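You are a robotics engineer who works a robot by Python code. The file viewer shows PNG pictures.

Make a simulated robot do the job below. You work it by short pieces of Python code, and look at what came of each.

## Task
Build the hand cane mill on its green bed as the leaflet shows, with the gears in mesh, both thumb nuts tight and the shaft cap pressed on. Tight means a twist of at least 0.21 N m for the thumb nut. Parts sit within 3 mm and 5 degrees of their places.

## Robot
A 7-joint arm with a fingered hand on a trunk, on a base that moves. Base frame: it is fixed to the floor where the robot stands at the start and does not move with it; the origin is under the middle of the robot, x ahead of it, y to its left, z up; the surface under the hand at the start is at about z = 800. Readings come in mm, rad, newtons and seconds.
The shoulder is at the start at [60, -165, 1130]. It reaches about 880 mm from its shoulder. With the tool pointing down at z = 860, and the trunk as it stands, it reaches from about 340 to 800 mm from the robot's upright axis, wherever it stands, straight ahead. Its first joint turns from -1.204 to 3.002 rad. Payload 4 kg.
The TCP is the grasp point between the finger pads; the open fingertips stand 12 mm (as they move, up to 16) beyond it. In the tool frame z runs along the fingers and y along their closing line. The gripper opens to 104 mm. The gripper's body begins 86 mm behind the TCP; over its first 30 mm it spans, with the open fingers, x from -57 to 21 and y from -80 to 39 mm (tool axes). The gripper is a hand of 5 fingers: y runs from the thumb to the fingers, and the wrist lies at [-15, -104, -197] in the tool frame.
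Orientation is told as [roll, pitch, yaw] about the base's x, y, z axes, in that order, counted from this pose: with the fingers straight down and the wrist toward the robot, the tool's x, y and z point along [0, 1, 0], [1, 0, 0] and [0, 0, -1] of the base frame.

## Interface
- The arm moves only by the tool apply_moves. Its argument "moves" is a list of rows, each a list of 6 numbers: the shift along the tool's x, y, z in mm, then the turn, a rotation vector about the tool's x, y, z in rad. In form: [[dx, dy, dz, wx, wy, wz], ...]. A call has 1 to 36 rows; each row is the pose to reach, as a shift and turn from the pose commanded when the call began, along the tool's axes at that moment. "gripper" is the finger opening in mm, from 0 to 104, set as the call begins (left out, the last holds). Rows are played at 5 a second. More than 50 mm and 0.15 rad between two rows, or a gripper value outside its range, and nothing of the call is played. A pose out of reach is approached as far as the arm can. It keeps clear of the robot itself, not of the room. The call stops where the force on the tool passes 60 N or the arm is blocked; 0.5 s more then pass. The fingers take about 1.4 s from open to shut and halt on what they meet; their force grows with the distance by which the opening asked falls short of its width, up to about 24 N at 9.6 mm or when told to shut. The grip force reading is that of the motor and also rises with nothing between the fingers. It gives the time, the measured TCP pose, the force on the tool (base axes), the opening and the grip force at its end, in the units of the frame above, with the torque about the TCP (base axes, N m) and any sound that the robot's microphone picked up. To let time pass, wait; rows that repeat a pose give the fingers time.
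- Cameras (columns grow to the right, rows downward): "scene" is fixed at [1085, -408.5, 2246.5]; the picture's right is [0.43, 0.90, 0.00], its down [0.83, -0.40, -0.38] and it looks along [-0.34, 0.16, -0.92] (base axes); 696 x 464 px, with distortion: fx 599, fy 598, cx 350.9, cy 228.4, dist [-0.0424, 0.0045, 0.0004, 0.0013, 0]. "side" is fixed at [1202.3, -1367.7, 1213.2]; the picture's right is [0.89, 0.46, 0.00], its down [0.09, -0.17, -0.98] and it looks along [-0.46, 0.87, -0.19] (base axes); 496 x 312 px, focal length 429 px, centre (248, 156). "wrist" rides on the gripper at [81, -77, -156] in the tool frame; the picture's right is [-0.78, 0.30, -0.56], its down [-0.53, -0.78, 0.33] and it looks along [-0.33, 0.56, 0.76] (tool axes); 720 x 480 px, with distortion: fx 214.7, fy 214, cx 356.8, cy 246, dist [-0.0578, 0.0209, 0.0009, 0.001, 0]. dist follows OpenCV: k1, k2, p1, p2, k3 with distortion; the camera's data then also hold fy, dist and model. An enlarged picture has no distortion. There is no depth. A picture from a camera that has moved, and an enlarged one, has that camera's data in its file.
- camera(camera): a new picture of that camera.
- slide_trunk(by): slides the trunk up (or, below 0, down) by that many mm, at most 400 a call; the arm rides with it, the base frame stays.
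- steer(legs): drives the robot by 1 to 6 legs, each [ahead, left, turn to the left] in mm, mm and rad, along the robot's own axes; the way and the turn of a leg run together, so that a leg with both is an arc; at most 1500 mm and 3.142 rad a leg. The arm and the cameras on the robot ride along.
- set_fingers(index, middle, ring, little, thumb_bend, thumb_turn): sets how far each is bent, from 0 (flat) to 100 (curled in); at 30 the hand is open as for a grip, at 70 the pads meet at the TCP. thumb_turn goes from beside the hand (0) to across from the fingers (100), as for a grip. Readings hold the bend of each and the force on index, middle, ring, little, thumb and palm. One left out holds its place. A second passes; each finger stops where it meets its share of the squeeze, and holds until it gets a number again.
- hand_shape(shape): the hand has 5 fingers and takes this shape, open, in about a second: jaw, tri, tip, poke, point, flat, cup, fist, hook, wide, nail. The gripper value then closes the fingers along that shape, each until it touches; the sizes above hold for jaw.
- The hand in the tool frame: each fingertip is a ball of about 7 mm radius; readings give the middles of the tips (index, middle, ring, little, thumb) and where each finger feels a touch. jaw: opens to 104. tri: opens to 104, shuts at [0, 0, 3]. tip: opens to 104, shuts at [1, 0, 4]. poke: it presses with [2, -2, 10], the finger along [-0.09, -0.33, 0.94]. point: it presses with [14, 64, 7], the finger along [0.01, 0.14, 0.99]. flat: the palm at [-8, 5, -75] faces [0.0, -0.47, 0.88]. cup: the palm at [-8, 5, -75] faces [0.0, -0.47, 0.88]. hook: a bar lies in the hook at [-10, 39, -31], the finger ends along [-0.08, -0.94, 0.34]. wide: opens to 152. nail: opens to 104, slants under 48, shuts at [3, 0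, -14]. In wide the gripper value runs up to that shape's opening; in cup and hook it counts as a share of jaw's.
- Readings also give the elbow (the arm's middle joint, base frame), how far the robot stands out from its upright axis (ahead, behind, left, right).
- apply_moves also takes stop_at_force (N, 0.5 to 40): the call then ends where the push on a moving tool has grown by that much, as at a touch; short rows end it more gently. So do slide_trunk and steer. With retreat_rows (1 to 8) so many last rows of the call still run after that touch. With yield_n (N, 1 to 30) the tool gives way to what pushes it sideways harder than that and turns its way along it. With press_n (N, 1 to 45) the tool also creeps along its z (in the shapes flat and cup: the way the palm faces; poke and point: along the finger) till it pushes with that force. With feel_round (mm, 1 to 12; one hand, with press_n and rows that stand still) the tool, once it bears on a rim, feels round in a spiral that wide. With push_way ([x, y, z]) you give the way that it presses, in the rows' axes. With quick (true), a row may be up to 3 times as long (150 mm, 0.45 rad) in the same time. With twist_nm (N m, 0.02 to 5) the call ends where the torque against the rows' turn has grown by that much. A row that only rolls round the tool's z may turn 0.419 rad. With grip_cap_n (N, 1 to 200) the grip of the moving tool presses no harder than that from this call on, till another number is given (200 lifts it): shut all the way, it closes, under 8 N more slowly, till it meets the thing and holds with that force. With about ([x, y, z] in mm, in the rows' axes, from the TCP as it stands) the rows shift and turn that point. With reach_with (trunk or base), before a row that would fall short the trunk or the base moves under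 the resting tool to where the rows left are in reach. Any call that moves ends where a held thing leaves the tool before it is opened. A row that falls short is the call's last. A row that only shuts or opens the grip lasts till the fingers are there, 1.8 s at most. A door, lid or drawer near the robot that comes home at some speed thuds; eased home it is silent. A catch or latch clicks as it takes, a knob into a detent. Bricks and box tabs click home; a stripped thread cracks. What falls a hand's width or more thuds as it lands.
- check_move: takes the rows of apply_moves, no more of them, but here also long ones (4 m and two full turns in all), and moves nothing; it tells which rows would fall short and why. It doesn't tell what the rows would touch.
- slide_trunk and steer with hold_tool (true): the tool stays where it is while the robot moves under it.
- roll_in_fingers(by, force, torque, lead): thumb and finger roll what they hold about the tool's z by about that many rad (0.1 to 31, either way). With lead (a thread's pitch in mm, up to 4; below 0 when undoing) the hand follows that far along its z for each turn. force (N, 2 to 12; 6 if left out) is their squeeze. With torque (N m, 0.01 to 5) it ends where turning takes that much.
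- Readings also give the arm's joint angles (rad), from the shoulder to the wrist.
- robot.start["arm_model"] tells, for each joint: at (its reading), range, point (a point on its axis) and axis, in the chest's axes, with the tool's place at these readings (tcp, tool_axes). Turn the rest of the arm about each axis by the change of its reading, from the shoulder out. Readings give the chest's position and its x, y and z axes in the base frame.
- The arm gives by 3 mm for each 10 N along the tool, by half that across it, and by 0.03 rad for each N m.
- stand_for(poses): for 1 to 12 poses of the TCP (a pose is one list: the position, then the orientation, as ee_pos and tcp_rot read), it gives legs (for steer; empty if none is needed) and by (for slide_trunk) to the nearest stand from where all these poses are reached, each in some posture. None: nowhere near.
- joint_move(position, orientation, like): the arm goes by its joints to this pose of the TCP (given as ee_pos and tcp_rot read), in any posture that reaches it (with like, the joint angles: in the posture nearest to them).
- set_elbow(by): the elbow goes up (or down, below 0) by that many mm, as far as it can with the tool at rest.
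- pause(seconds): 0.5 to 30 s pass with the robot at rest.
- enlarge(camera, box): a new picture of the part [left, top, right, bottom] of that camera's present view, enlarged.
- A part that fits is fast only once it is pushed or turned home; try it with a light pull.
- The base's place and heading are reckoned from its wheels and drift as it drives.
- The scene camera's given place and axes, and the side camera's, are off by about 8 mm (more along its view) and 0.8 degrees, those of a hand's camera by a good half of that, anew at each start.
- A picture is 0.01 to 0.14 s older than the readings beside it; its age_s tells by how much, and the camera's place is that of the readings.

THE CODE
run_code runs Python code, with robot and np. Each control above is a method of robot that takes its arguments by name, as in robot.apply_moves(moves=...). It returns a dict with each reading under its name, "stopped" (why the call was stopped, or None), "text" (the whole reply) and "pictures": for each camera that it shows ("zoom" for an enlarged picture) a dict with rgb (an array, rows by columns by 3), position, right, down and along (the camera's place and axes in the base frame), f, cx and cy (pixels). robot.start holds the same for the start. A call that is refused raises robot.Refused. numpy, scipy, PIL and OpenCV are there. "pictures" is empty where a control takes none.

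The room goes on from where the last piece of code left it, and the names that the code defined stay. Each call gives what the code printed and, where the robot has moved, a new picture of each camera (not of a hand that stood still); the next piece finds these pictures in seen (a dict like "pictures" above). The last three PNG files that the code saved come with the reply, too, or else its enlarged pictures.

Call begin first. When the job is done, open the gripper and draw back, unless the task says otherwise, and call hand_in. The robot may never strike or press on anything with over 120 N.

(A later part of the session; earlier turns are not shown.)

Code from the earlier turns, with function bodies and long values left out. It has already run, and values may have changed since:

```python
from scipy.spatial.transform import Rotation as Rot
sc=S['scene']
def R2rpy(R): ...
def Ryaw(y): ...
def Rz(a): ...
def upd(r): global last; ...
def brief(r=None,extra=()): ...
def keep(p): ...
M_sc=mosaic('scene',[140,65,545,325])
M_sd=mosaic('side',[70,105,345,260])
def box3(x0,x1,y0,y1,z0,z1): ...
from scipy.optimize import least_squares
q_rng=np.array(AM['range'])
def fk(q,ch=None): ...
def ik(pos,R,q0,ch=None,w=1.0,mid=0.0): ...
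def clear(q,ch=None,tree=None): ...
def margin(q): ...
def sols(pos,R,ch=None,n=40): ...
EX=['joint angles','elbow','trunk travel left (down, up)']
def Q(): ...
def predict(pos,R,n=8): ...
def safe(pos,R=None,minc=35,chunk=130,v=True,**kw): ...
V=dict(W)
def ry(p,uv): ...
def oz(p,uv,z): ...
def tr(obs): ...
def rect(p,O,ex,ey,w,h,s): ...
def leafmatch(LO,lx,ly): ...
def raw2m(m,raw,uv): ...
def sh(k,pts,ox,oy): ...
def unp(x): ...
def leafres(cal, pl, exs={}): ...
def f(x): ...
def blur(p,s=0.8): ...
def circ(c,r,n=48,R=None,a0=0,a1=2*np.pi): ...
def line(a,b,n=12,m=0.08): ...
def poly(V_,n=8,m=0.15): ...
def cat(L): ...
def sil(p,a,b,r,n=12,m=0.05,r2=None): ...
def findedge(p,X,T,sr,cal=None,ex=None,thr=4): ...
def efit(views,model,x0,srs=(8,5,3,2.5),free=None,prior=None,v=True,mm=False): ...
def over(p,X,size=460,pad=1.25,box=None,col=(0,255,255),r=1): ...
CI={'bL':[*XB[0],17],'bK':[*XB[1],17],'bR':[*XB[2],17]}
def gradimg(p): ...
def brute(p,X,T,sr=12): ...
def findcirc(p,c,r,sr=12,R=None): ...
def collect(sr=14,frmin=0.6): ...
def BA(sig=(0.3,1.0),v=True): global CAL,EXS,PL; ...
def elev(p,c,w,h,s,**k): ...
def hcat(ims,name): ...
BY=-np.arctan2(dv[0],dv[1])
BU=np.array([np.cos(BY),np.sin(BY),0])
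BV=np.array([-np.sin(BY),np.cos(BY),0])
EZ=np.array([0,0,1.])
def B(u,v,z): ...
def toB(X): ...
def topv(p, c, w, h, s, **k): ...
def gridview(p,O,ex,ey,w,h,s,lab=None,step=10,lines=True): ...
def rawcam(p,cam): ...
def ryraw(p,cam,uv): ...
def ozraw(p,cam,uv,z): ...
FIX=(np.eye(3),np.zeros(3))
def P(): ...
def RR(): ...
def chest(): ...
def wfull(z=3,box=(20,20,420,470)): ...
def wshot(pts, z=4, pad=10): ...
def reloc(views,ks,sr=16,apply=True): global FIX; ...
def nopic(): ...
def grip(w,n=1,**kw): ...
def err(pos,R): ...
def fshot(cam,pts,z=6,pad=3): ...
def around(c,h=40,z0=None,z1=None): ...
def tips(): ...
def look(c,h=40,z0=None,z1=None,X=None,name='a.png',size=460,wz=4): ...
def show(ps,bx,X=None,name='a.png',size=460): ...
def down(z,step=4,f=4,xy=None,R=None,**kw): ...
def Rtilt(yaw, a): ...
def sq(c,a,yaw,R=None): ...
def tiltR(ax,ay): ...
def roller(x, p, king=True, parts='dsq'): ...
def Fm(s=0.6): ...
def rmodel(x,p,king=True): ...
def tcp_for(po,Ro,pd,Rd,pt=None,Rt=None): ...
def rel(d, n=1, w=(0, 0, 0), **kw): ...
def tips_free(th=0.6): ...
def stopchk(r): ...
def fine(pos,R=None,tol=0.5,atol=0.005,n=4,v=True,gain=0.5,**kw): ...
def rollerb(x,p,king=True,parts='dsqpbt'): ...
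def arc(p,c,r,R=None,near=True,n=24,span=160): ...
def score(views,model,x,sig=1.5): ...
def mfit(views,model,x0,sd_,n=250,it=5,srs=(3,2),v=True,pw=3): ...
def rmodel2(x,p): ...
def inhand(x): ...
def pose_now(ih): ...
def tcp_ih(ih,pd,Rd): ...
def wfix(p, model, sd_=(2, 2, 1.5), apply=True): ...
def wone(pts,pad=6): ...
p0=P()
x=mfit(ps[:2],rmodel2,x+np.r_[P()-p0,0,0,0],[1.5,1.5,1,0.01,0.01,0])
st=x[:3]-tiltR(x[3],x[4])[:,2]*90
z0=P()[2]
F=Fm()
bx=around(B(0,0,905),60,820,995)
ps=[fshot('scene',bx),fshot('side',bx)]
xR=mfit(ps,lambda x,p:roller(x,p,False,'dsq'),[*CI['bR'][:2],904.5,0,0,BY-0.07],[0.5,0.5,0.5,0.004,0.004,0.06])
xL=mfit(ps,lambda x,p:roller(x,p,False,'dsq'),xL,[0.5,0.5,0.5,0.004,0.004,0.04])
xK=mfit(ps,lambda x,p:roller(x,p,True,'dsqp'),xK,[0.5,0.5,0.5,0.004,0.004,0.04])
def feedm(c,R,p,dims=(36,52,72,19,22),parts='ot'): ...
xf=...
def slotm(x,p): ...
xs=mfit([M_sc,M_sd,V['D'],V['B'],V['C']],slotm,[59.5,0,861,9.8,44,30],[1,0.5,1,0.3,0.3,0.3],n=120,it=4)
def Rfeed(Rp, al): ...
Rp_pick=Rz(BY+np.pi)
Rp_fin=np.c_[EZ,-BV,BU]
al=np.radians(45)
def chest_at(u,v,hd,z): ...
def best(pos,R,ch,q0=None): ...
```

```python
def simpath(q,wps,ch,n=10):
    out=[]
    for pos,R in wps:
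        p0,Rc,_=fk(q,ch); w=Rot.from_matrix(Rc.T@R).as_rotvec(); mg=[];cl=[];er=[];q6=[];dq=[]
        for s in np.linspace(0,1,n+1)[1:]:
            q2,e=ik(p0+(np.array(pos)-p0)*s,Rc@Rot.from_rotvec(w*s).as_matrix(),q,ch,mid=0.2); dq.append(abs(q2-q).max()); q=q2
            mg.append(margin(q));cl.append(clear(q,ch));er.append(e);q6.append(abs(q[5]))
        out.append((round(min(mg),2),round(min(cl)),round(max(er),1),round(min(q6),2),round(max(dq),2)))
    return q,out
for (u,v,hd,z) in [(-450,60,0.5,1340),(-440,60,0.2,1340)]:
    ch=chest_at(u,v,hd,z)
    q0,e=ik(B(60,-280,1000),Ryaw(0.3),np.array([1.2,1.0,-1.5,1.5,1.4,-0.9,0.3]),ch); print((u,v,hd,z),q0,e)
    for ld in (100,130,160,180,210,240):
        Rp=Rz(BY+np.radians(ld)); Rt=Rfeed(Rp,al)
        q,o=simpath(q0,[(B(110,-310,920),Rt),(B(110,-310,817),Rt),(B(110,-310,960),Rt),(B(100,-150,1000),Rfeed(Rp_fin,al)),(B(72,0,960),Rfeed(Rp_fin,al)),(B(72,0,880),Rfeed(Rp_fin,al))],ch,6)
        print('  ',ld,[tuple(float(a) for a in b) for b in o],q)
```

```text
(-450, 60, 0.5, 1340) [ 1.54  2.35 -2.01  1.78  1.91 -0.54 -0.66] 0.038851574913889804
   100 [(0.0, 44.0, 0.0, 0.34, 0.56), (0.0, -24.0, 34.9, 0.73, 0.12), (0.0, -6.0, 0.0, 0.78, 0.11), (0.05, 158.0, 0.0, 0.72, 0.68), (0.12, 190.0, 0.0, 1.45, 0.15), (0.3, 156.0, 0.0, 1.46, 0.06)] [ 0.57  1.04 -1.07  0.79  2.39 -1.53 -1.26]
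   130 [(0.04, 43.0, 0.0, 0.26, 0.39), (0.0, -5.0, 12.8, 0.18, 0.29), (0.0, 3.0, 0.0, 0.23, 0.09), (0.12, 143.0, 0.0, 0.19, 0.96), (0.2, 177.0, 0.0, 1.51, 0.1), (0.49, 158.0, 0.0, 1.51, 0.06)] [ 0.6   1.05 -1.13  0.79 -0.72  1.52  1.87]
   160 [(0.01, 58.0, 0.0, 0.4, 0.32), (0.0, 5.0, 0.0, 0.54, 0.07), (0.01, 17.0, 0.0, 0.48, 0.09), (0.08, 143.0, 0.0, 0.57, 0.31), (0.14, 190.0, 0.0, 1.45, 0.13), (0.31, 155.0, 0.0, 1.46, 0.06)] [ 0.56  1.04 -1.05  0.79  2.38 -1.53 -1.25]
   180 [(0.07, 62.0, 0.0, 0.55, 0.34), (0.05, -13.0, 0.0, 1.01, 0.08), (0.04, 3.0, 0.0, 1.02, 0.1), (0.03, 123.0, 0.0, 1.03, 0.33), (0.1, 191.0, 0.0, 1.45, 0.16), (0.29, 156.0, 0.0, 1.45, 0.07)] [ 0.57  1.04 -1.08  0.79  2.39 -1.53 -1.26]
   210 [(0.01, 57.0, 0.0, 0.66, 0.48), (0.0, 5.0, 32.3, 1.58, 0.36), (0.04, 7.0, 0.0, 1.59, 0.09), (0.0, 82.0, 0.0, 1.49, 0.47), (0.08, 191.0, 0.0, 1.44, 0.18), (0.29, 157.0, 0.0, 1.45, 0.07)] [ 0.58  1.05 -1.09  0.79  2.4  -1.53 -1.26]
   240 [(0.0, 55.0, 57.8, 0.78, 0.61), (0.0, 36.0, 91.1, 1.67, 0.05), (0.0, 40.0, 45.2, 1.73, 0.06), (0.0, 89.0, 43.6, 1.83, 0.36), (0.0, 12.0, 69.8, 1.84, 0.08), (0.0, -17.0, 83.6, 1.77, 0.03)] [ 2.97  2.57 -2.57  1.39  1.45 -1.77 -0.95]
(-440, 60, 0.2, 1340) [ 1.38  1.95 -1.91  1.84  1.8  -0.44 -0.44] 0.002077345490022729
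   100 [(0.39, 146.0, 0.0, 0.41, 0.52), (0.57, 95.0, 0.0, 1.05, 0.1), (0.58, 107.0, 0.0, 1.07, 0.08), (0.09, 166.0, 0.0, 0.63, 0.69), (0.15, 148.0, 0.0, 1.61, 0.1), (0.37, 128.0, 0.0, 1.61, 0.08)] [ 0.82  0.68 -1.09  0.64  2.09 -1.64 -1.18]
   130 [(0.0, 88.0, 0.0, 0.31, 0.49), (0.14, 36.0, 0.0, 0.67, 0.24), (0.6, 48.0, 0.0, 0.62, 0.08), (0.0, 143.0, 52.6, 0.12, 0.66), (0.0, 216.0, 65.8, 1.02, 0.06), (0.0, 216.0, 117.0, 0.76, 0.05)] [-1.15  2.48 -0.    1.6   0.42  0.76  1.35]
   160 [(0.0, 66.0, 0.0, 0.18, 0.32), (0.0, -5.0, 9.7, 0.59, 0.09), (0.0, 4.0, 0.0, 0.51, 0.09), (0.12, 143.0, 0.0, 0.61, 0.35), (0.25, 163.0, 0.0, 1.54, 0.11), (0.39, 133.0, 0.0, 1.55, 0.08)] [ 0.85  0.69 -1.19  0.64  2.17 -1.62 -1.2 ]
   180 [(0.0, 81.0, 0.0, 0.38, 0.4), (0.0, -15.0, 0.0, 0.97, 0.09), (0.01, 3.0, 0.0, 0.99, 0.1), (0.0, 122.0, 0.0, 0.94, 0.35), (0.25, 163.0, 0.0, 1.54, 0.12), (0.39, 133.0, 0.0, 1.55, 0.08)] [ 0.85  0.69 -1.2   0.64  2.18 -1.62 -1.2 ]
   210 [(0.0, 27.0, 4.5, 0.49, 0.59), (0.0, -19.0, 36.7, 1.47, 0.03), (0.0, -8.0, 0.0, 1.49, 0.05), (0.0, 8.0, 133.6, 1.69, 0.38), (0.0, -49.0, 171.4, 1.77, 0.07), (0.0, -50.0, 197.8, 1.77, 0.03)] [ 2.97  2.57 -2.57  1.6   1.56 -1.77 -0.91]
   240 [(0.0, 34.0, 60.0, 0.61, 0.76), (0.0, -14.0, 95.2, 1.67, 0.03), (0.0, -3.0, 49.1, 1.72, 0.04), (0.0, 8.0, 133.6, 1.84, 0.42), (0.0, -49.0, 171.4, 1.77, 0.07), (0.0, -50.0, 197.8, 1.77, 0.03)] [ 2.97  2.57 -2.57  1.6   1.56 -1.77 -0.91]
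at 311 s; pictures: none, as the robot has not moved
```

```python
def simpath(q,wps,ch,n=8,v=True):
    for pos,R in wps:
        p0,Rc,_=fk(q,ch); w=Rot.from_matrix(Rc.T@R).as_rotvec(); mg=[];cl=[];er=[]
        for s in np.linspace(0,1,n+1)[1:]:
            q,e=ik(p0+(np.array(pos)-p0)*s,Rc@Rot.from_rotvec(w*s).as_matrix(),q,ch,mid=0.1)
            m=np.minimum(q-q_rng[:,0],q_rng[:,1]-q); mg.append((m.min(),m.argmin()+1));cl.append(clear(q,ch));er.append(e)
        if v: print('    ',toB(pos).round(),q,'m %.2f j%d'%min(mg),'cl %.0f err %.1f'%(min(cl),max(er)),'elb z %.0f'%fk(q,ch)[2][3][2])
    return q
Rf=Rfeed(Rp_fin,al)
for (u,v,hd,z) in [(-440,70,0.2,1340),(-445,110,0.35,1360)]:
    ch=chest_at(u,v,hd,z); print((u,v,hd,z),toB(fk(Q(),ch)[2][1]))
    q0,e=ik(B(60,-280,950),Ryaw(0.0),np.array([0.7,1.1,-1.1,1.4,1.3,-0.7,0.2]),ch)
    Rt=Rfeed(Rz(BY+np.radians(99)),al)
    simpath(q0,[(B(66,-282,820),Ryaw(0)),(B(125,-335,830),Ryaw(0)),(B(125,-335,920),Rt),(B(125,-335,817),Rt),(B(125,-335,920),Rt),(B(100,-250,930),Rf),(B(110,0,935),Rf),(B(72,0,935),Rf),(B(72,0,880),Rf)],ch)
print(toB(tr([(M_sd,(497,690)),(M_sc,raw2m(M_sc,sc,(163.5,303.5)))])[0]))
```

```text
(-440, 70, 0.2, 1340) [-322.99  -55.05 1340.58]
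     [  66. -282.  820.] [ 1.24  1.47 -2.42  1.51 -1.01 -0.27  2.83] m 0.00 j3 cl 117 err 0.0 elb z 1312
     [ 125. -335.  830.] [-0.37  1.3  -0.32  1.21 -1.14  0.21  2.57] m 0.00 j7 cl 123 err 0.0 elb z 1243
     [ 125. -335.  920.] [ 0.62  1.51 -1.48  1.75  0.03 -1.    1.21] m 0.77 j4 cl 156 err 0.0 elb z 1309
     [ 125. -335.  817.] [ 0.5   1.26 -1.49  1.44 -0.11 -0.94  1.38] m 0.80 j4 cl 108 err 0.0 elb z 1235
     [ 125. -335.  920.] [ 0.55  1.51 -1.41  1.75  0.03 -1.    1.21] m 0.77 j4 cl 115 err 0.0 elb z 1308
     [ 100. -250.  930.] [ 0.98  0.85 -1.52  0.12  2.3  -1.95 -1.73] m 0.06 j6 cl 157 err 31.4 elb z 1210
     [110.  -0. 935.] [ 1.02  0.69 -1.37  0.53  2.3  -1.71 -1.21] m 0.16 j6 cl 159 err 0.0 elb z 1201
     [ 72.   0. 935.] [ 0.91  0.85 -1.28  0.89  2.27 -1.58 -1.08] m 0.32 j6 cl 151 err 0.0 elb z 1201
     [ 72.   0. 880.] [ 0.85  0.7  -1.22  0.63  2.2  -1.62 -1.22] m 0.39 j6 cl 135 err 0.0 elb z 1169
(-445, 110, 0.35, 1360) [-310.62    3.84 1360.58]
     [  66. -282.  820.] [ 0.43  1.51 -1.83  1.32  1.67  0.43  0.29] m 0.72 j2 cl 117 err 0.0 elb z 1323
     [ 125. -335.  830.] [ 0.44  1.42 -1.8   0.96  1.07  0.45  0.96] m 0.75 j3 cl 123 err 0.0 elb z 1297
     [ 125. -335.  920.] [ 1.46  1.67 -2.57  1.62  2.86  0.85 -1.51] m 0.00 j1 cl 140 err 21.4 elb z 1348
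     [ 125. -335.  817.] [-0.52  0.96 -0.05  1.29  2.84  0.7  -2.18] m 0.00 j5 cl 43 err 1.8 elb z 1181
     [ 125. -335.  920.] [-0.98  1.12  0.27  1.62  2.86  0.82 -2.06] m 0.00 j5 cl 17 err 20.4 elb z 1265
     [ 100. -250.  930.] [ 0.73  1.03 -0.97  0.12  1.95 -1.92 -1.82] m 0.00 j1 cl 111 err 49.6 elb z 1228
     [110.  -0. 935.] [ 0.8   0.82 -0.93  0.45  2.05 -1.81 -1.3 ] m 0.15 j6 cl 169 err 0.0 elb z 1201
     [ 72.   0. 935.] [ 0.6   0.99 -0.88  0.84  2.15 -1.67 -1.17] m 0.21 j6 cl 160 err 0.0 elb z 1204
     [ 72.   0. 880.] [ 0.65  0.82 -0.91  0.53  2.07 -1.71 -1.34] m 0.30 j6 cl 149 err 0.0 elb z 1176
[  92.3  -447.62  880.17]
at 311 s; pictures: none, as the robot has not moved
```

```python
Rv=Ryaw(BY+np.radians(55))
tF=np.r_[xf[:2],806.2+11+3.5]
upd(robot.slide_trunk(by=-50)); brief(extra=EX)
safe(tF+[0,0,110],Rv); print(predict(tF,Rv), predict(B(120,-330,825),Rv))
grip(62); safe(tF+[0,0,35],Rv); fine(tF+[0,0,25],Rv,n=3); brief(extra=EX)
ps=look(xf[:3]+[0,0,15],45,X=lambda p:np.vstack([tips(),feedm(xf[:3],Rz(xf[3]),None,xf[4:])[0]]))
```

```text
t 312.2 pos [557.4, -516.0, 1000.2] rot [0.004, -0.003, 0.304] F [0.3, -0.1, -0.2] T [-0.03, 0.0, -0.02] w 62.1 gf 0.1 stop None joint angles [1.112, 1.576, -1.55, 1.227, 2.339, -0.728, -1.059] elbow [194.5, -424.2, 1326.5] trunk travel left (down, up) [-827.0, 83.0]
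at [594.0, -471.9, 930.8] [0.001, 0.005, 0.759] F [1.4, -0.1, -0.1] clear 135 margin 0.36 elbow [276.1, -407.2, 1271.4] chest z 1333.7
(np.float64(62.49558267866014), np.float64(0.17145958725781618), np.float64(0.0010150593045213491), array([ 0.81,  0.93, -1.45,  0.3 ,  2.69, -1.1 , -1.9 ])) (np.float64(71.51152334913905), np.float64(0.08662368755956856), np.float64(41.32048492826324), array([ 0.87,  0.86, -1.39,  0.12,  2.6 , -1.07, -1.93]))
at [592.3, -471.9, 854.1] [-0.003, 0.0, 0.749] F [-0.9, -1.0, -0.2] clear 78 margin 0.39 elbow [302.1, -382.0, 1211.1] chest z 1332.9
fine [ 593.8 -472.6  846.9] err [-0.3  0.8 -1.2] [-1.  1. -5.] F [0.1, 0.4, 0.5] n 2
t 318.8 pos [593.3, -473.4, 846.7] rot [0.0, -0.001, 0.762] F [0.1, 0.4, 0.5] T [0.0, -0.01, 0.01] w 62.1 gf 0.0 stop None joint angles [0.756, 1.049, -1.232, 0.536, 2.47, -1.049, -1.773] elbow [309.8, -372.7, 1201.9] trunk travel left (down, up) [-827.0, 83.0]
at 319 s; pictures: scene, wrist, side, a.png
```

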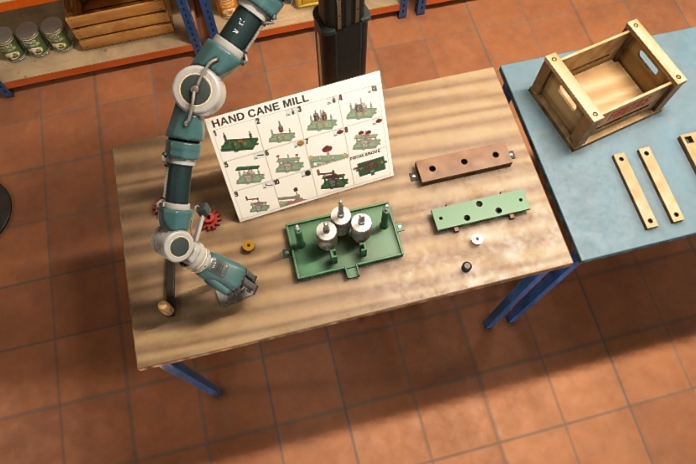

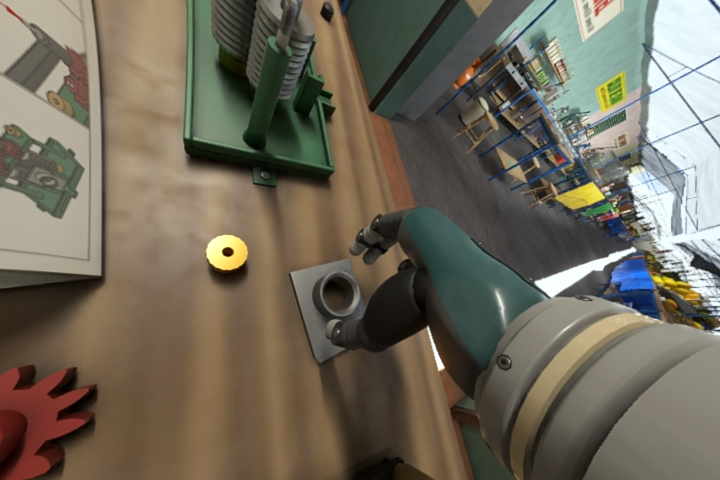

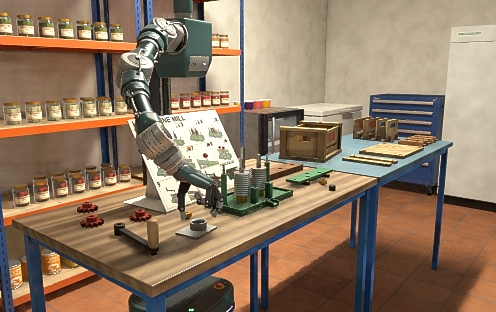

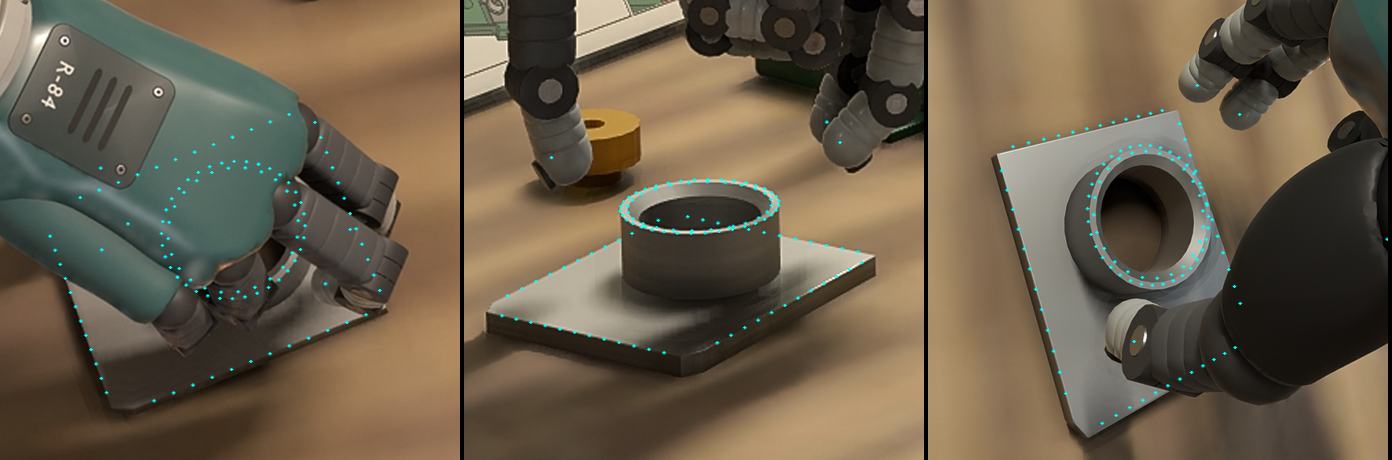

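```python
safe(tF+[-20,0,200],Rv)
r=upd(robot.steer(legs=[[47,-97,0],[0,0,0.2]])); brief(extra=EX+['robot x, y, heading']); print(toB(chest()[0]))
KS=['n1','n2','g1','g2','g3','ck','h1','h2','h3','h4','h5','rK','rL','rR']
safe(B(120,-330,1020),Ryaw(0.7)); L1=wfull()
safe(B(120,-60,1070),Ryaw(0.9)); L2=wfull()
reloc([L1,L2],KS,sr=20)
for l in (L1,L2): reloc([l],KS,sr=6,apply=False)
brief(extra=EX); nopic()
```

```text
at [571.4, -473.2, 1021.7] [-0.002, 0.001, 0.753] F [0.6, 0.8, -0.5] clear 175 margin 0.58 elbow [223.4, -421.3, 1312.0] chest z 1332.9
t 325.4 pos [716.2, -470.4, 1022.5] rot [0.004, -0.001, 0.951] F [-0.5, -0.2, -0.1] T [0.03, 0.0, 0.04] w 62.1 gf 0.1 stop None joint angles [0.866, 1.478, -1.143, 1.145, 2.288, -1.077, -1.367] elbow [362.3, -493.6, 1308.2] trunk travel left (down, up) [-829.0, 81.0] robot x, y, heading [164.0, -17.5, 0.198]
[-440.42   71.49 1334.28]
at [636.0, -531.1, 1020.4] [0.001, -0.002, 0.702] F [0.2, 0.0, -0.1] clear 211 margin 0.23 elbow [297.0, -507.6, 1372.8] chest z 1335.0
at [690.6, -266.0, 1070.6] [-0.002, -0.001, 0.897] F [0.8, 0.4, 0.2] clear 196 margin 0.64 elbow [352.7, -495.4, 1317.5] chest z 1334.5
reloc dx dy dth(mrad) dz [ 1.17  3.28  3.21 -0.57] [('n1', 0.9), ('n2', 2.1), ('h1', 2.2), ('rK', 2.5), ('rL', 2.4), ('rR', 2.3), ('n2', 1.0), ('h1', 1.0), ('h2', 1.1), ('h3', 1.1), ('h4', 1.2), ('h5', 1.3), ('rK', 1.4), ('rL', 1.4), ('rR', 1.6)]
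reloc dx dy dth(mrad) dz [-0.47 -0.23  0.69 -0.98] [('n1', 0.8), ('n2', 0.6), ('h1', 0.5), ('rK', 0.1), ('rL', 0.3), ('rR', 0.3)]
reloc dx dy dth(mrad) dz [ 0.47 -0.09  1.27  0.72] [('n2', 0.3), ('h1', 0.3), ('h2', 0.3), ('h3', 0.3), ('h4', 0.3), ('h5', 0.4), ('rK', 0.3), ('rL', 0.3), ('rR', 0.3)]
t 331.4 pos [690.6, -266.0, 1070.6] rot [-0.002, -0.001, 0.897] F [0.8, 0.4, 0.2] T [-0.02, 0.01, -0.01] w 62.1 gf 0.0 stop None joint angles [0.716, 1.524, -0.881, 1.869, 1.777, -0.833, -0.496] elbow [352.7, -495.4, 1317.5] trunk travel left (down, up) [-829.0, 81.0]
at 331 s; pictures: scene, wrist, side, z.png
```

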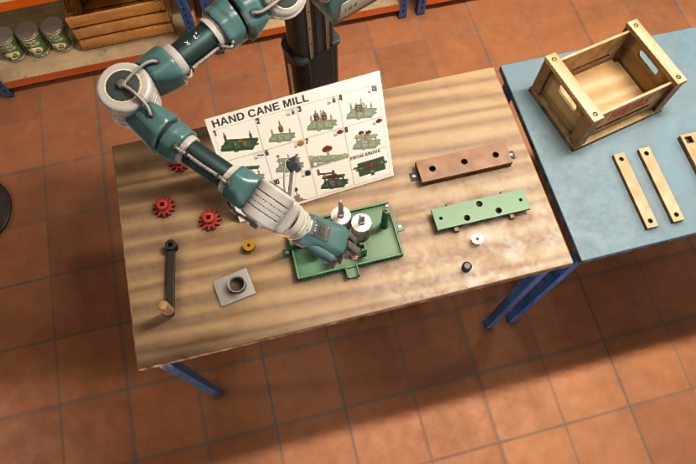

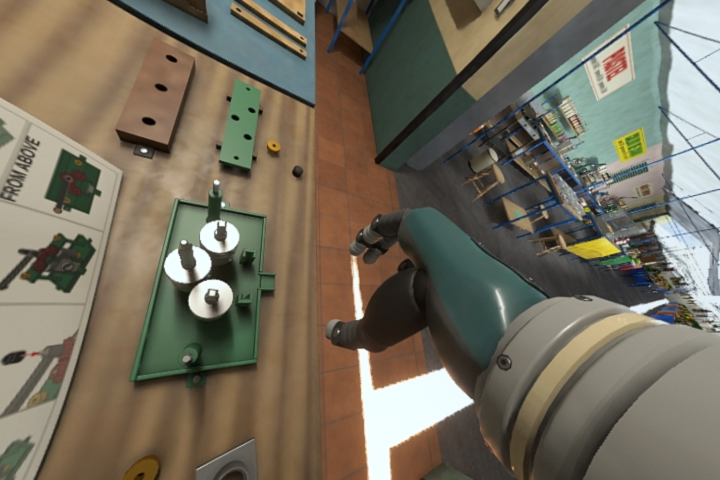

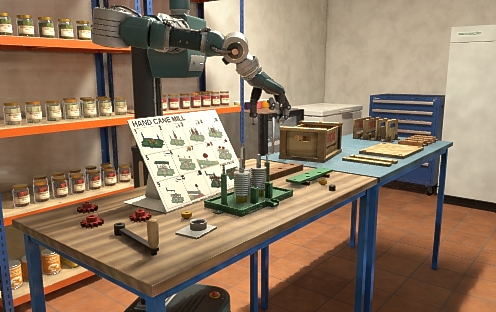

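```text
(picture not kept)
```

```python
r=upd(robot.set_elbow(by=-50)); brief(extra=EX)
safe(tF+[0,0,200],Rv); brief(extra=EX)
print(predict(tF+[0,0,100],Rv),predict(tF,Rv))
safe(tF+[0,0,35],Rv); fine(tF+[0,0,25],Rv,n=3); brief(extra=EX)
print(predict(B(120,-330,825),Rv))
ps=look(xf[:3]+[0,0,15],45,X=lambda p:np.vstack([tips(),feedm(xf[:3],Rz(xf[3]),None,xf[4:])[0]]))
```

```text
t 333.0 pos [690.4, -265.7, 1070.9] rot [-0.002, -0.001, 0.897] F [0.4, -0.1, 0.0] T [-0.02, 0.0, -0.04] w 62.1 gf 0.1 stop None joint angles [0.52, 1.527, -0.599, 1.883, 1.782, -0.915, -0.466] elbow [347.9, -499.2, 1296.1] trunk travel left (down, up) [-829.0, 81.0]
at [593.0, -475.8, 1021.1] [0.002, 0.001, 0.75] F [0.2, 0.4, -0.2] clear 182 margin 0.28 elbow [255.9, -500.6, 1382.4] chest z 1306.3
t 337.5 pos [593.0, -475.8, 1021.1] rot [0.002, 0.001, 0.75] F [0.2, 0.4, -0.2] T [0.02, 0.01, 0.01] w 62.1 gf 0.2 stop None joint angles [0.763, 1.934, -1.34, 1.656, 2.583, -0.728, -1.379] elbow [255.9, -500.6, 1382.4] trunk travel left (down, up) [-801.0, 109.0]
(153.5570089000861, np.float64(0.11208702522372738), np.float64(0.00010809469039070413), array([ 0.81,  1.76, -1.58,  1.53,  2.75, -0.59, -1.63])) (108.63022966134744, np.float64(4.440892098500626e-16), np.float64(18.469983077822956), array([ 1.64,  1.59, -2.57,  1.41,  2.86, -0.46, -1.78]))
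at [591.1, -474.2, 855.1] [-0.005, -0.003, 0.761] F [1.3, 1.1, 0.5] clear 120 margin 0.01 elbow [311.0, -503.9, 1289.7] chest z 1306.3
fine [ 593.1 -470.8  849.4] err [ 0.4 -1.  -3.7] [ 4. -9.  3.] F [-0.5, -0.9, 0.2] n 2
t 343.2 pos [590.5, -474.9, 849.8] rot [0.003, 0.009, 0.751] F [-0.5, -0.9, 0.2] T [0.01, 0.0, 0.0] w 62.1 gf 0.1 stop None joint angles [1.655, 1.637, -2.52, 1.398, 2.84, -0.543, -1.78] elbow [314.3, -505.6, 1289.1] trunk travel left (down, up) [-801.0, 109.0]
(np.float64(115.11328982862582), np.float64(4.440892098500626e-16), np.float64(12.92941117693974), array([ 0.11,  1.35, -0.78,  0.92,  2.67, -0.84, -1.76]))
at 343 s; pictures: scene, wrist, side, a.png
```

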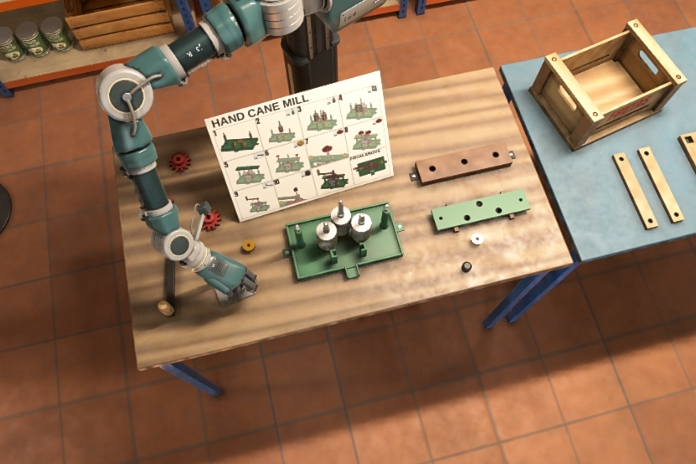

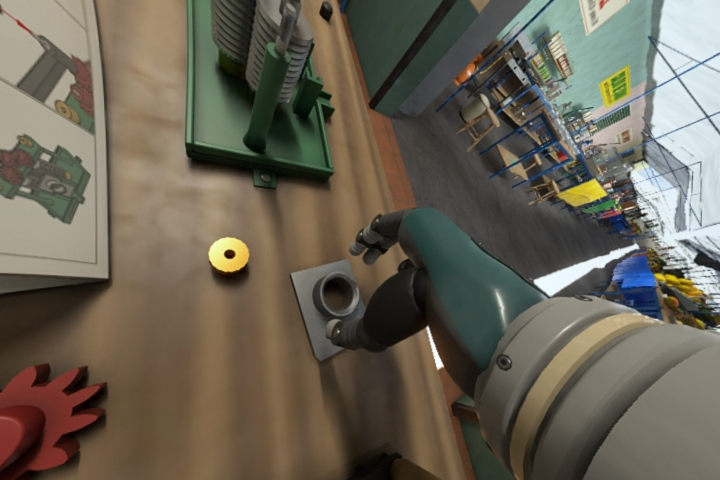

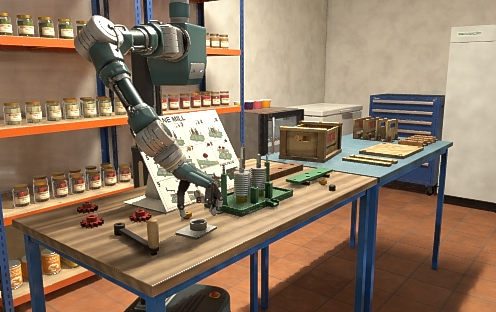

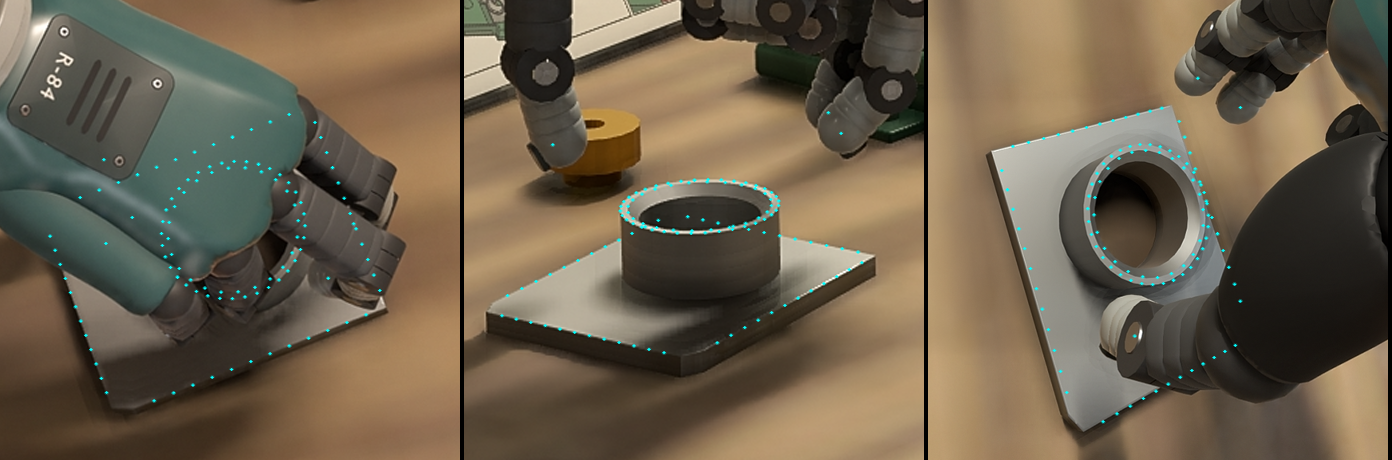

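```python
rel([0,0,60],4); brief(extra=EX)
def manifold(pos,R,ch,n=40):
    ss=sols(pos,R,ch,n)
    ss=[q for q in ss if clear(q,ch)>45]
    key=lambda q:-min(margin(q),abs(q[1]-1.57)*1.5,abs(q[5]))
    ss.sort(key=key); return ss
cp,cR=chest()
Rt=Rfeed(Rz(BY+np.radians(99)),al)
for z in (1340,1400):
    ch=(np.r_[cp[:2],z],cR)
    for nm,pos,R in [('v55',tF,Rv),('v0',tF,Ryaw(BY)),('v-30',tF,Ryaw(BY-0.6)),('tilt',B(120,-330,817),Rt)]:
        ss=manifold(pos,R,ch,30)
        for sg in (1,-1):
            s2=[q for q in ss if q[5]*sg>0]
            if s2: q=s2[0]; print(z,nm,q,'m %.2f cl %.0f'%(margin(q),clear(q,ch)),toB(fk(q,ch)[2][3]).round())
nopic()
```

```text
t 345.1 pos [589.9, -476.5, 911.6] rot [0.003, 0.009, 0.751] F [0.3, -0.4, 0.3] T [0.0, 0.02, -0.02] w 62.1 gf 0.2 stop None joint angles [1.553, 1.791, -2.171, 1.525, 2.409, -0.656, -1.412] elbow [264.1, -510.8, 1293.9] trunk travel left (down, up) [-801.0, 109.0]
1340 v55 [-0.44  1.21 -0.15  1.18 -0.82  0.7   1.55] m 0.72 cl 107 [-230. -356. 1219.]
1340 v55 [-0.45  1.16 -0.07  1.18  2.22 -0.73 -1.55] m 0.64 cl 104 [-239. -354. 1208.]
1340 v0 [-0.72  1.06  0.14  1.57 -2.53  0.41 -2.41] m 0.33 cl 64 [-291. -362. 1204.]
1340 v0 [-0.69  0.97  0.21  1.57  0.68 -0.46  0.55] m 0.46 cl 48 [-308. -353. 1182.]
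1340 v-30 [ 1.09  0.01  2.17  1.67 -0.24 -0.85 -1.39] m 0.40 cl 114 [ -44.   46. 1171.]
1340 tilt [ 0.9  -0.05  2.03  1.46 -2.84  0.65  0.55] m 0.02 cl 104 [ -83.   51. 1121.]
1340 tilt [-0.19  1.1  -0.5   1.46 -0.22 -0.9   0.99] m 0.96 cl 59 [-219. -331. 1176.]
1400 v55 [-0.22  0.88  0.07  0.94 -1.29  0.92  1.54] m 0.91 cl 65 [-245. -305. 1186.]
1400 v55 [-0.22  0.88  0.07  0.94  1.86 -0.92 -1.6 ] m 0.91 cl 65 [-245. -305. 1186.]
1400 v0 [ 0.48  1.34 -1.66  1.38  2.5   0.34 -0.56] m 0.36 cl 111 [-156. -335. 1314.]
1400 v0 [ 0.81  0.12  2.08  1.37 -0.12 -1.18 -1.75] m 0.49 cl 109 [ -83.  -13. 1161.]
1400 v-30 [-0.34  1.07 -0.37  1.47  0.14 -0.77  1.75] m 0.82 cl 76 [-243. -337. 1233.]
1400 tilt [ 0.7  -0.04  1.9   1.22 -2.66  0.49  0.58] m 0.20 cl 95 [-124.   26. 1135.]
1400 tilt [ 0.    1.01 -0.76  1.22 -0.32 -0.83  1.15] m 1.15 cl 76 [-200. -303. 1206.]
at 345 s; pictures: scene, wrist, side, z.png
```

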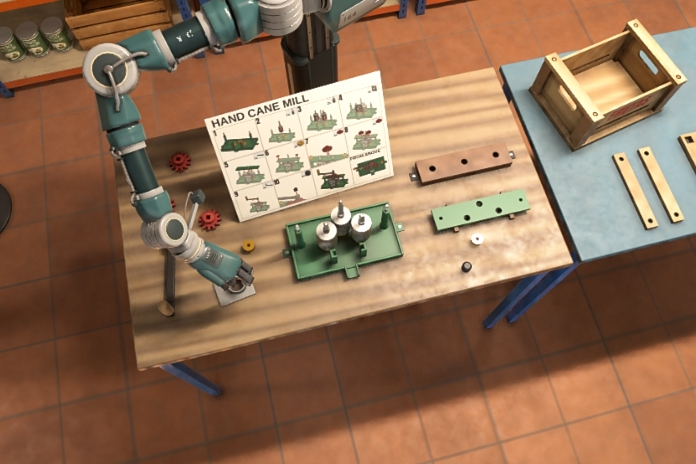

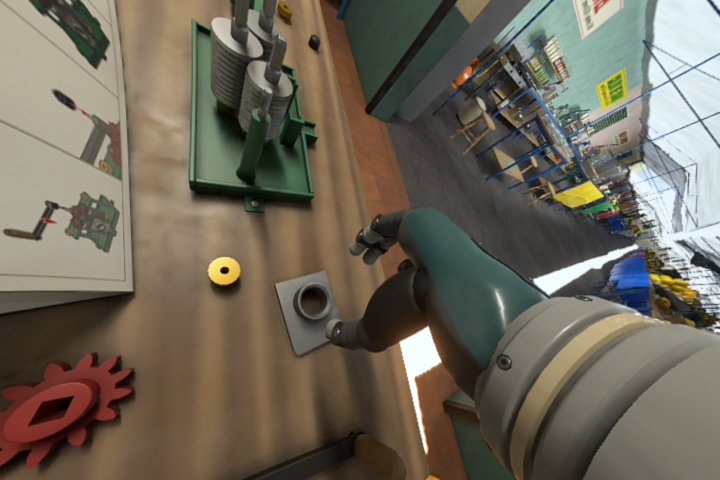

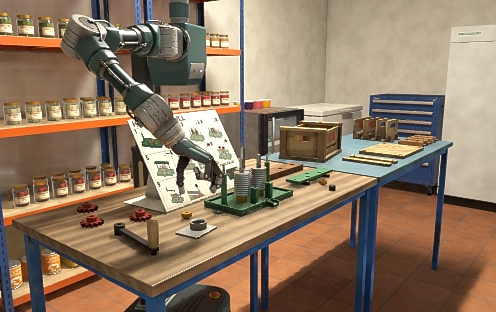

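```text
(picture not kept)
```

```python
def world2rec(pos,R): return FIX[0].T@(np.array(pos)-FIX[1]),R2rpy(FIX[0].T@R)
def jmove(pos,R,like,minc=60,minz=900,do=True):
    qb,e=ik(np.array(pos,float),R,np.array(like,float),w=1.0); qa=Q()
    cl=[];zz=[]
    for s in np.linspace(0,1,21):
        q=qa+(qb-qa)*s; p,Rr,pts=fk(q); cl.append(clear(q)); zz.append(min(p[2],(p+Rr@np.array([81,-77,-156]))[2]))
    print('jmove to',qb,'err %.1f clear %.0f lowest %.0f'%(e,min(cl),min(zz)))
    if not do: return
    assert e<1 and min(cl)>minc and min(zz)>minz
    a,b=world2rec(pos,R)
    upd(robot.joint_move(position=[float(v) for v in a],orientation=[float(v) for v in b],like=[float(v) for v in qb])); brief(extra=EX)
upd(robot.slide_trunk(by=95)); brief(extra=EX)
jmove(P(),Rv,[0.0,1.2,-0.2,1.5,1.8,-0.85,-1.1])
print(predict(tF,Rv)); nopic()
```

```text
t 346.8 pos [589.9, -473.9, 1005.7] rot [0.003, 0.009, 0.751] F [0.0, 0.4, 0.2] T [0.0, 0.0, 0.01] w 62.1 gf 0.0 stop None joint angles [1.517, 1.789, -2.14, 1.532, 2.417, -0.651, -1.414] elbow [264.7, -511.4, 1395.1] trunk travel left (down, up) [-896.0, 14.0]
jmove to [ 0.62  1.74 -1.46  1.52  2.86 -0.57 -1.73] err 0.0 clear 194 lowest 1005
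t 349.0 pos [589.9, -474.2, 1006.4] rot [0.0, -0.001, 0.752] F [0.3, -0.4, 1.0] T [0.02, -0.01, 0.03] w 62.1 gf 0.1 stop None joint angles [0.841, 1.721, -1.658, 1.51, 2.8, -0.56, -1.695] elbow [301.3, -504.7, 1433.9] trunk travel left (down, up) [-896.0, 14.0]
(107.33177993282439, np.float64(4.440892098500626e-16), np.float64(12.334198059506116), array([-0.04,  1.13, -0.68,  0.92,  2.62, -0.68, -1.87]))
at 349 s; pictures: scene, wrist, side, z.png
```

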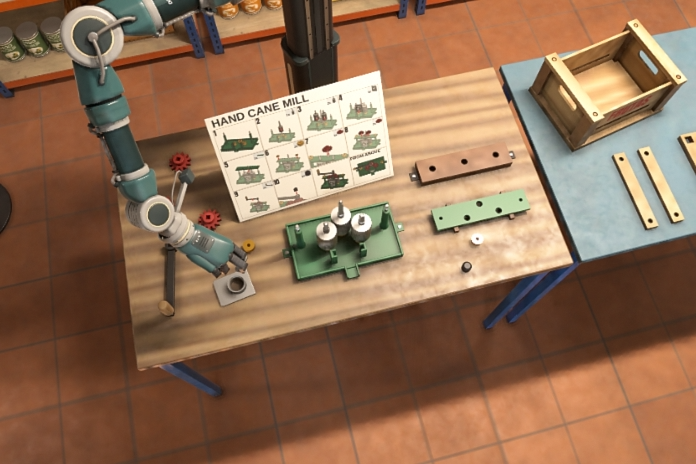

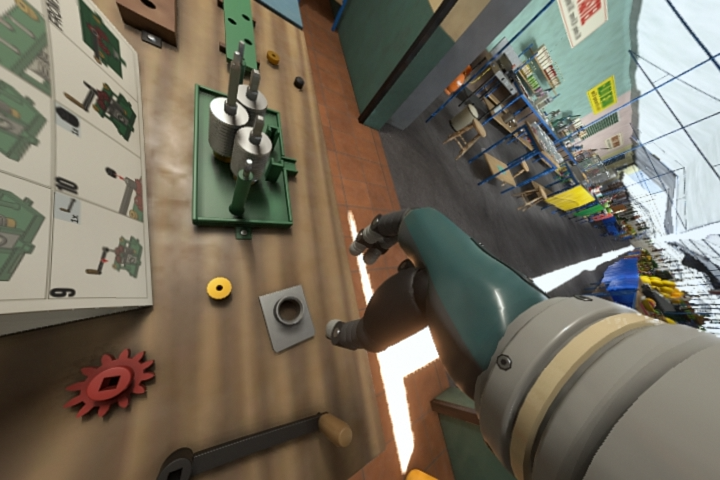

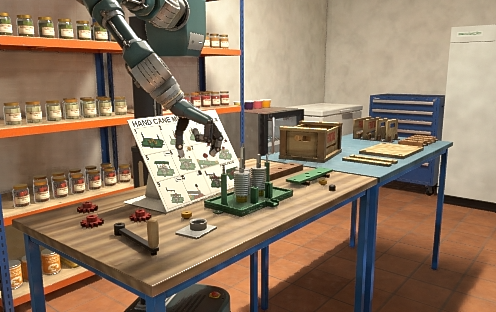

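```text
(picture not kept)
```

```python
def swframe(S_,W_):
    a=(W_-S_)/np.linalg.norm(W_-S_); d=-EZ-a*(-EZ@a); d/=np.linalg.norm(d); return a,d,np.cross(d,a)
def swivel(q,ch=None):
    pts=fk(q,ch)[2]; a,d,r_=swframe(pts[1],pts[5]); e=pts[3]-pts[1]; return np.degrees(np.arctan2(e@r_,e@d))
def ikE(pos,R,q0,phi,ch=None):
    def f(q):
        p,Rr,pts=fk(q,ch); a,d,r_=swframe(pts[1],pts[5]); e=pts[3]-pts[1]; ds=(np.degrees(np.arctan2(e@r_,e@d))-phi+180)%360-180
        return np.r_[p-pos,200*Rot.from_matrix(Rr@R.T).as_rotvec(),2*ds]
    s=least_squares(f,np.array(q0,float),max_nfev=60); return s.x,np.linalg.norm(s.fun)
def canon(q,sg6=-1):
    q=np.array(q,float); wrap=lambda a:(a+np.pi)%(2*np.pi)-np.pi
    q=wrap(q)
    if q[5]*sg6<0: q[4]+=np.pi; q[5]=0.06-q[5]; q[6]+=np.pi
    return wrap(q)
def table(pos,R,ch=None,phis=range(20,130,15),sg6=-1,q0=(0.1,0.6,-0.2,1.3,0.5,-1,0.5)):
    q=np.array(q0,float); out={}
    for ph in phis:
        q,e=ikE(np.array(pos,float),R,q,ph,ch); q,e=ikE(np.array(pos,float),R,canon(q,sg6),ph,ch); out[ph]=q
        print('   sw',ph,q,'m %.2f cl %.0f e %.1f'%(margin(q),clear(q,ch),e))
    return out
print(swivel(Q()))
print('now');T0=table(P(),Rv); print('low'); table(tF,Rv); print('tilt'); table(B(120,-330,817),Rt); print('fin'); table(B(72,0,880),Rf,(np.r_[chest()[0][:2],1340],chest()[1]));
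```

```text
131.41812959594614
now
   sw 20 [-0.04  0.51  0.96  1.49  0.99 -1.76 -1.3 ] m 0.25 cl -6 e 0.0
   sw 35 [-0.2   0.62  0.85  1.49  1.19 -1.59 -1.21] m 0.41 cl 21 e 0.0
   sw 50 [-0.36  0.74  0.75  1.49  1.37 -1.42 -1.16] m 0.59 cl 65 e 0.0
   sw 65 [-0.52  0.87  0.67  1.49  1.55 -1.24 -1.14] m 0.63 cl 117 e 0.0
   sw 80 [-0.69  1.01  0.61  1.49  1.75 -1.06 -1.16] m 0.46 cl 164 e 0.0
   sw 95 [-0.9   1.15  0.59  1.49  1.97 -0.88 -1.22] m 0.25 cl 194 e 0.0
   sw 110 [-1.2   1.29  0.68  1.49  2.25 -0.72 -1.35] m -0.05 cl 194 e 0.0
   sw 125 [-1.81  1.41  1.08  1.49  2.62 -0.61 -1.57] m -0.65 cl 194 e 0.0
low
   sw 20 [ 0.05  0.48  0.86  0.89  0.94 -1.36 -1.72] m 0.65 cl -5 e 0.0
   sw 35 [-0.04  0.56  0.67  0.89  1.16 -1.26 -1.66] m 0.75 cl 2 e 0.0
   sw 50 [-0.11  0.65  0.47  0.89  1.38 -1.15 -1.63] m 0.85 cl 17 e 0.0
   sw 65 [-0.16  0.76  0.27  0.89  1.61 -1.03 -1.62] m 0.85 cl 40 e 0.0
   sw 80 [-0.18  0.86  0.04  0.89  1.86 -0.92 -1.64] m 0.85 cl 69 e 0.0
   sw 95 [-0.17  0.97 -0.2   0.89  2.13 -0.81 -1.7 ] m 0.73 cl 96 e 0.0
   sw 110 [-0.1   1.07 -0.5   0.89  2.45 -0.73 -1.81] m 0.42 cl 107 e 0.0
   sw 125 [ 0.06  1.16 -0.88  0.89  2.8  -0.67 -1.97] m 0.06 cl 107 e 0.0
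tilt
   sw 20 [-0.06  0.23  0.6   1.17 -0.49 -0.41 -0.17] m 0.63 cl -46 e 0.0
   sw 35 [-0.13  0.35  0.4   1.17 -0.55 -0.48  0.13] m 0.75 cl -38 e 0.0
   sw 50 [-0.17  0.48  0.2   1.17 -0.55 -0.56  0.39] m 0.88 cl -27 e 0.0
   sw 65 [-0.19  0.62 -0.01  1.17 -0.52 -0.64  0.61] m 0.97 cl -6 e 0.0
   sw 80 [-0.16  0.76 -0.25  1.17 -0.47 -0.71  0.82] m 0.99 cl 21 e 0.0
   sw 95 [-0.08  0.89 -0.53  1.17 -0.4  -0.77  1.02] m 1.07 cl 54 e 0.0
   sw 110 [ 0.07  1.   -0.88  1.17 -0.33 -0.82  1.22] m 1.13 cl 86 e 0.0
   sw 125 [ 0.31  1.06 -1.3   1.17 -0.24 -0.86  1.41] m 1.13 cl 104 e 0.0
fin
   sw 20 [ 0.63  0.42  0.06  0.64  1.04 -1.99 -1.2 ] m 0.01 cl 87 e 0.0
   sw 35 [ 0.63  0.5  -0.19  0.64  1.3  -1.91 -1.16] m 0.09 cl 92 e 0.0
   sw 50 [ 0.66  0.58 -0.45  0.64  1.55 -1.83 -1.15] m 0.18 cl 101 e 0.0
   sw 65 [ 0.71  0.64 -0.73  0.64  1.8  -1.75 -1.16] m 0.26 cl 113 e 0.0
   sw 80 [ 0.79  0.7  -1.03  0.64  2.04 -1.67 -1.19] m 0.34 cl 126 e 0.0
   sw 95 [ 0.89  0.73 -1.34  0.64  2.29 -1.6  -1.24] m 0.41 cl 140 e 0.0
   sw 110 [ 1.    0.73 -1.66  0.64  2.54 -1.54 -1.3 ] m 0.33 cl 153 e 0.0
   sw 125 [ 1.1   0.71 -1.98  0.64  2.79 -1.5  -1.38] m 0.08 cl 164 e 0.0
at 349 s; pictures: none, as the robot has not moved
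```

```python
def jmove(pos,R,phi,q0,minc=60,minz=900,do=True,sg6=-1):
    qb,e=ikE(np.array(pos,float),R,q0,phi); qb,e=ikE(np.array(pos,float),R,canon(qb,sg6),phi); qa=Q()
    cl=[];zz=[]
    for s in np.linspace(0,1,21):
        q=qa+(qb-qa)*s; p,Rr,pts=fk(q); cl.append(clear(q)); zz.append(min(p[2],(p+Rr@np.array([81,-77,-156]))[2]))
    print('jmove to',qb,'m %.2f err %.1f clear %.0f lowest %.0f'%(margin(qb),e,min(cl),min(zz)))
    if not do: return
    assert e<1 and min(cl)>minc and min(zz)>minz and margin(qb)>0.1
    a,b=world2rec(pos,R)
    upd(robot.joint_move(position=[float(v) for v in a],orientation=[float(v) for v in b],like=[float(v) for v in qb])); brief(extra=EX); print('swivel',swivel(Q()))
jmove(tF+[0,0,125],Rv,92,T0[95])
safe(tF+[0,0,35],Rv); fine(tF+[0,0,25],Rv,n=3); brief(extra=EX); print('swivel',swivel(Q()),clear(Q()))
print(predict(tF,Rv),predict(B(115,-325,825),Rv))
ps=look(xf[:3]+[0,0,15],45,X=lambda p:np.vstack([tips(),feedm(xf[:3],Rz(xf[3]),None,xf[4:])[0]]))
```

```text
jmove to [-0.63  1.08  0.33  1.34  1.93 -0.87 -1.32] m 0.52 err 0.0 clear 159 lowest 946
t 352.9 pos [590.3, -476.1, 946.1] rot [0.0, -0.001, 0.757] F [0.1, -0.3, -0.1] T [-0.02, 0.01, 0.01] w 62.1 gf 0.1 stop None joint angles [-0.618, 1.054, 0.367, 1.361, 1.874, -0.904, -1.3] elbow [235.6, -477.3, 1269.3] trunk travel left (down, up) [-907.0, 3.0]
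swivel 88.67390271321108
at [591.6, -475.4, 855.3] [0.002, -0.002, 0.75] F [0.3, 0.7, 0.1] clear 88 margin 0.84 elbow [268.3, -444.1, 1208.9] chest z 1413.1
fine [ 592.2 -472.   845.6] err [1.3 0.2 0.1] [8. 3. 4.] F [-0.1, -0.4, -0.3] n 2
t 358.4 pos [589.6, -476.1, 846.0] rot [-0.008, 0.003, 0.75] F [-0.1, -0.4, -0.3] T [-0.01, 0.01, -0.01] w 62.1 gf 0.1 stop None joint angles [-0.291, 0.892, 0.134, 1.04, 1.808, -0.908, -1.529] elbow [265.2, -438.2, 1204.4] trunk travel left (down, up) [-907.0, 3.0]
swivel 80.56850492309667 81.2522311623294
(np.float64(64.65527145874978), np.float64(0.8670039237671805), np.float64(4.4381453498709614e-05), array([-0.19,  0.85,  0.09,  0.9 ,  1.8 , -0.94, -1.62])) (np.float64(73.86475058266328), np.float64(0.17155884845474428), np.float64(0.004333379217247212), array([ 0.36,  0.84, -0.03,  0.21,  1.73, -1.14, -1.96]))
at 358 s; pictures: scene, wrist, side, a.png
```

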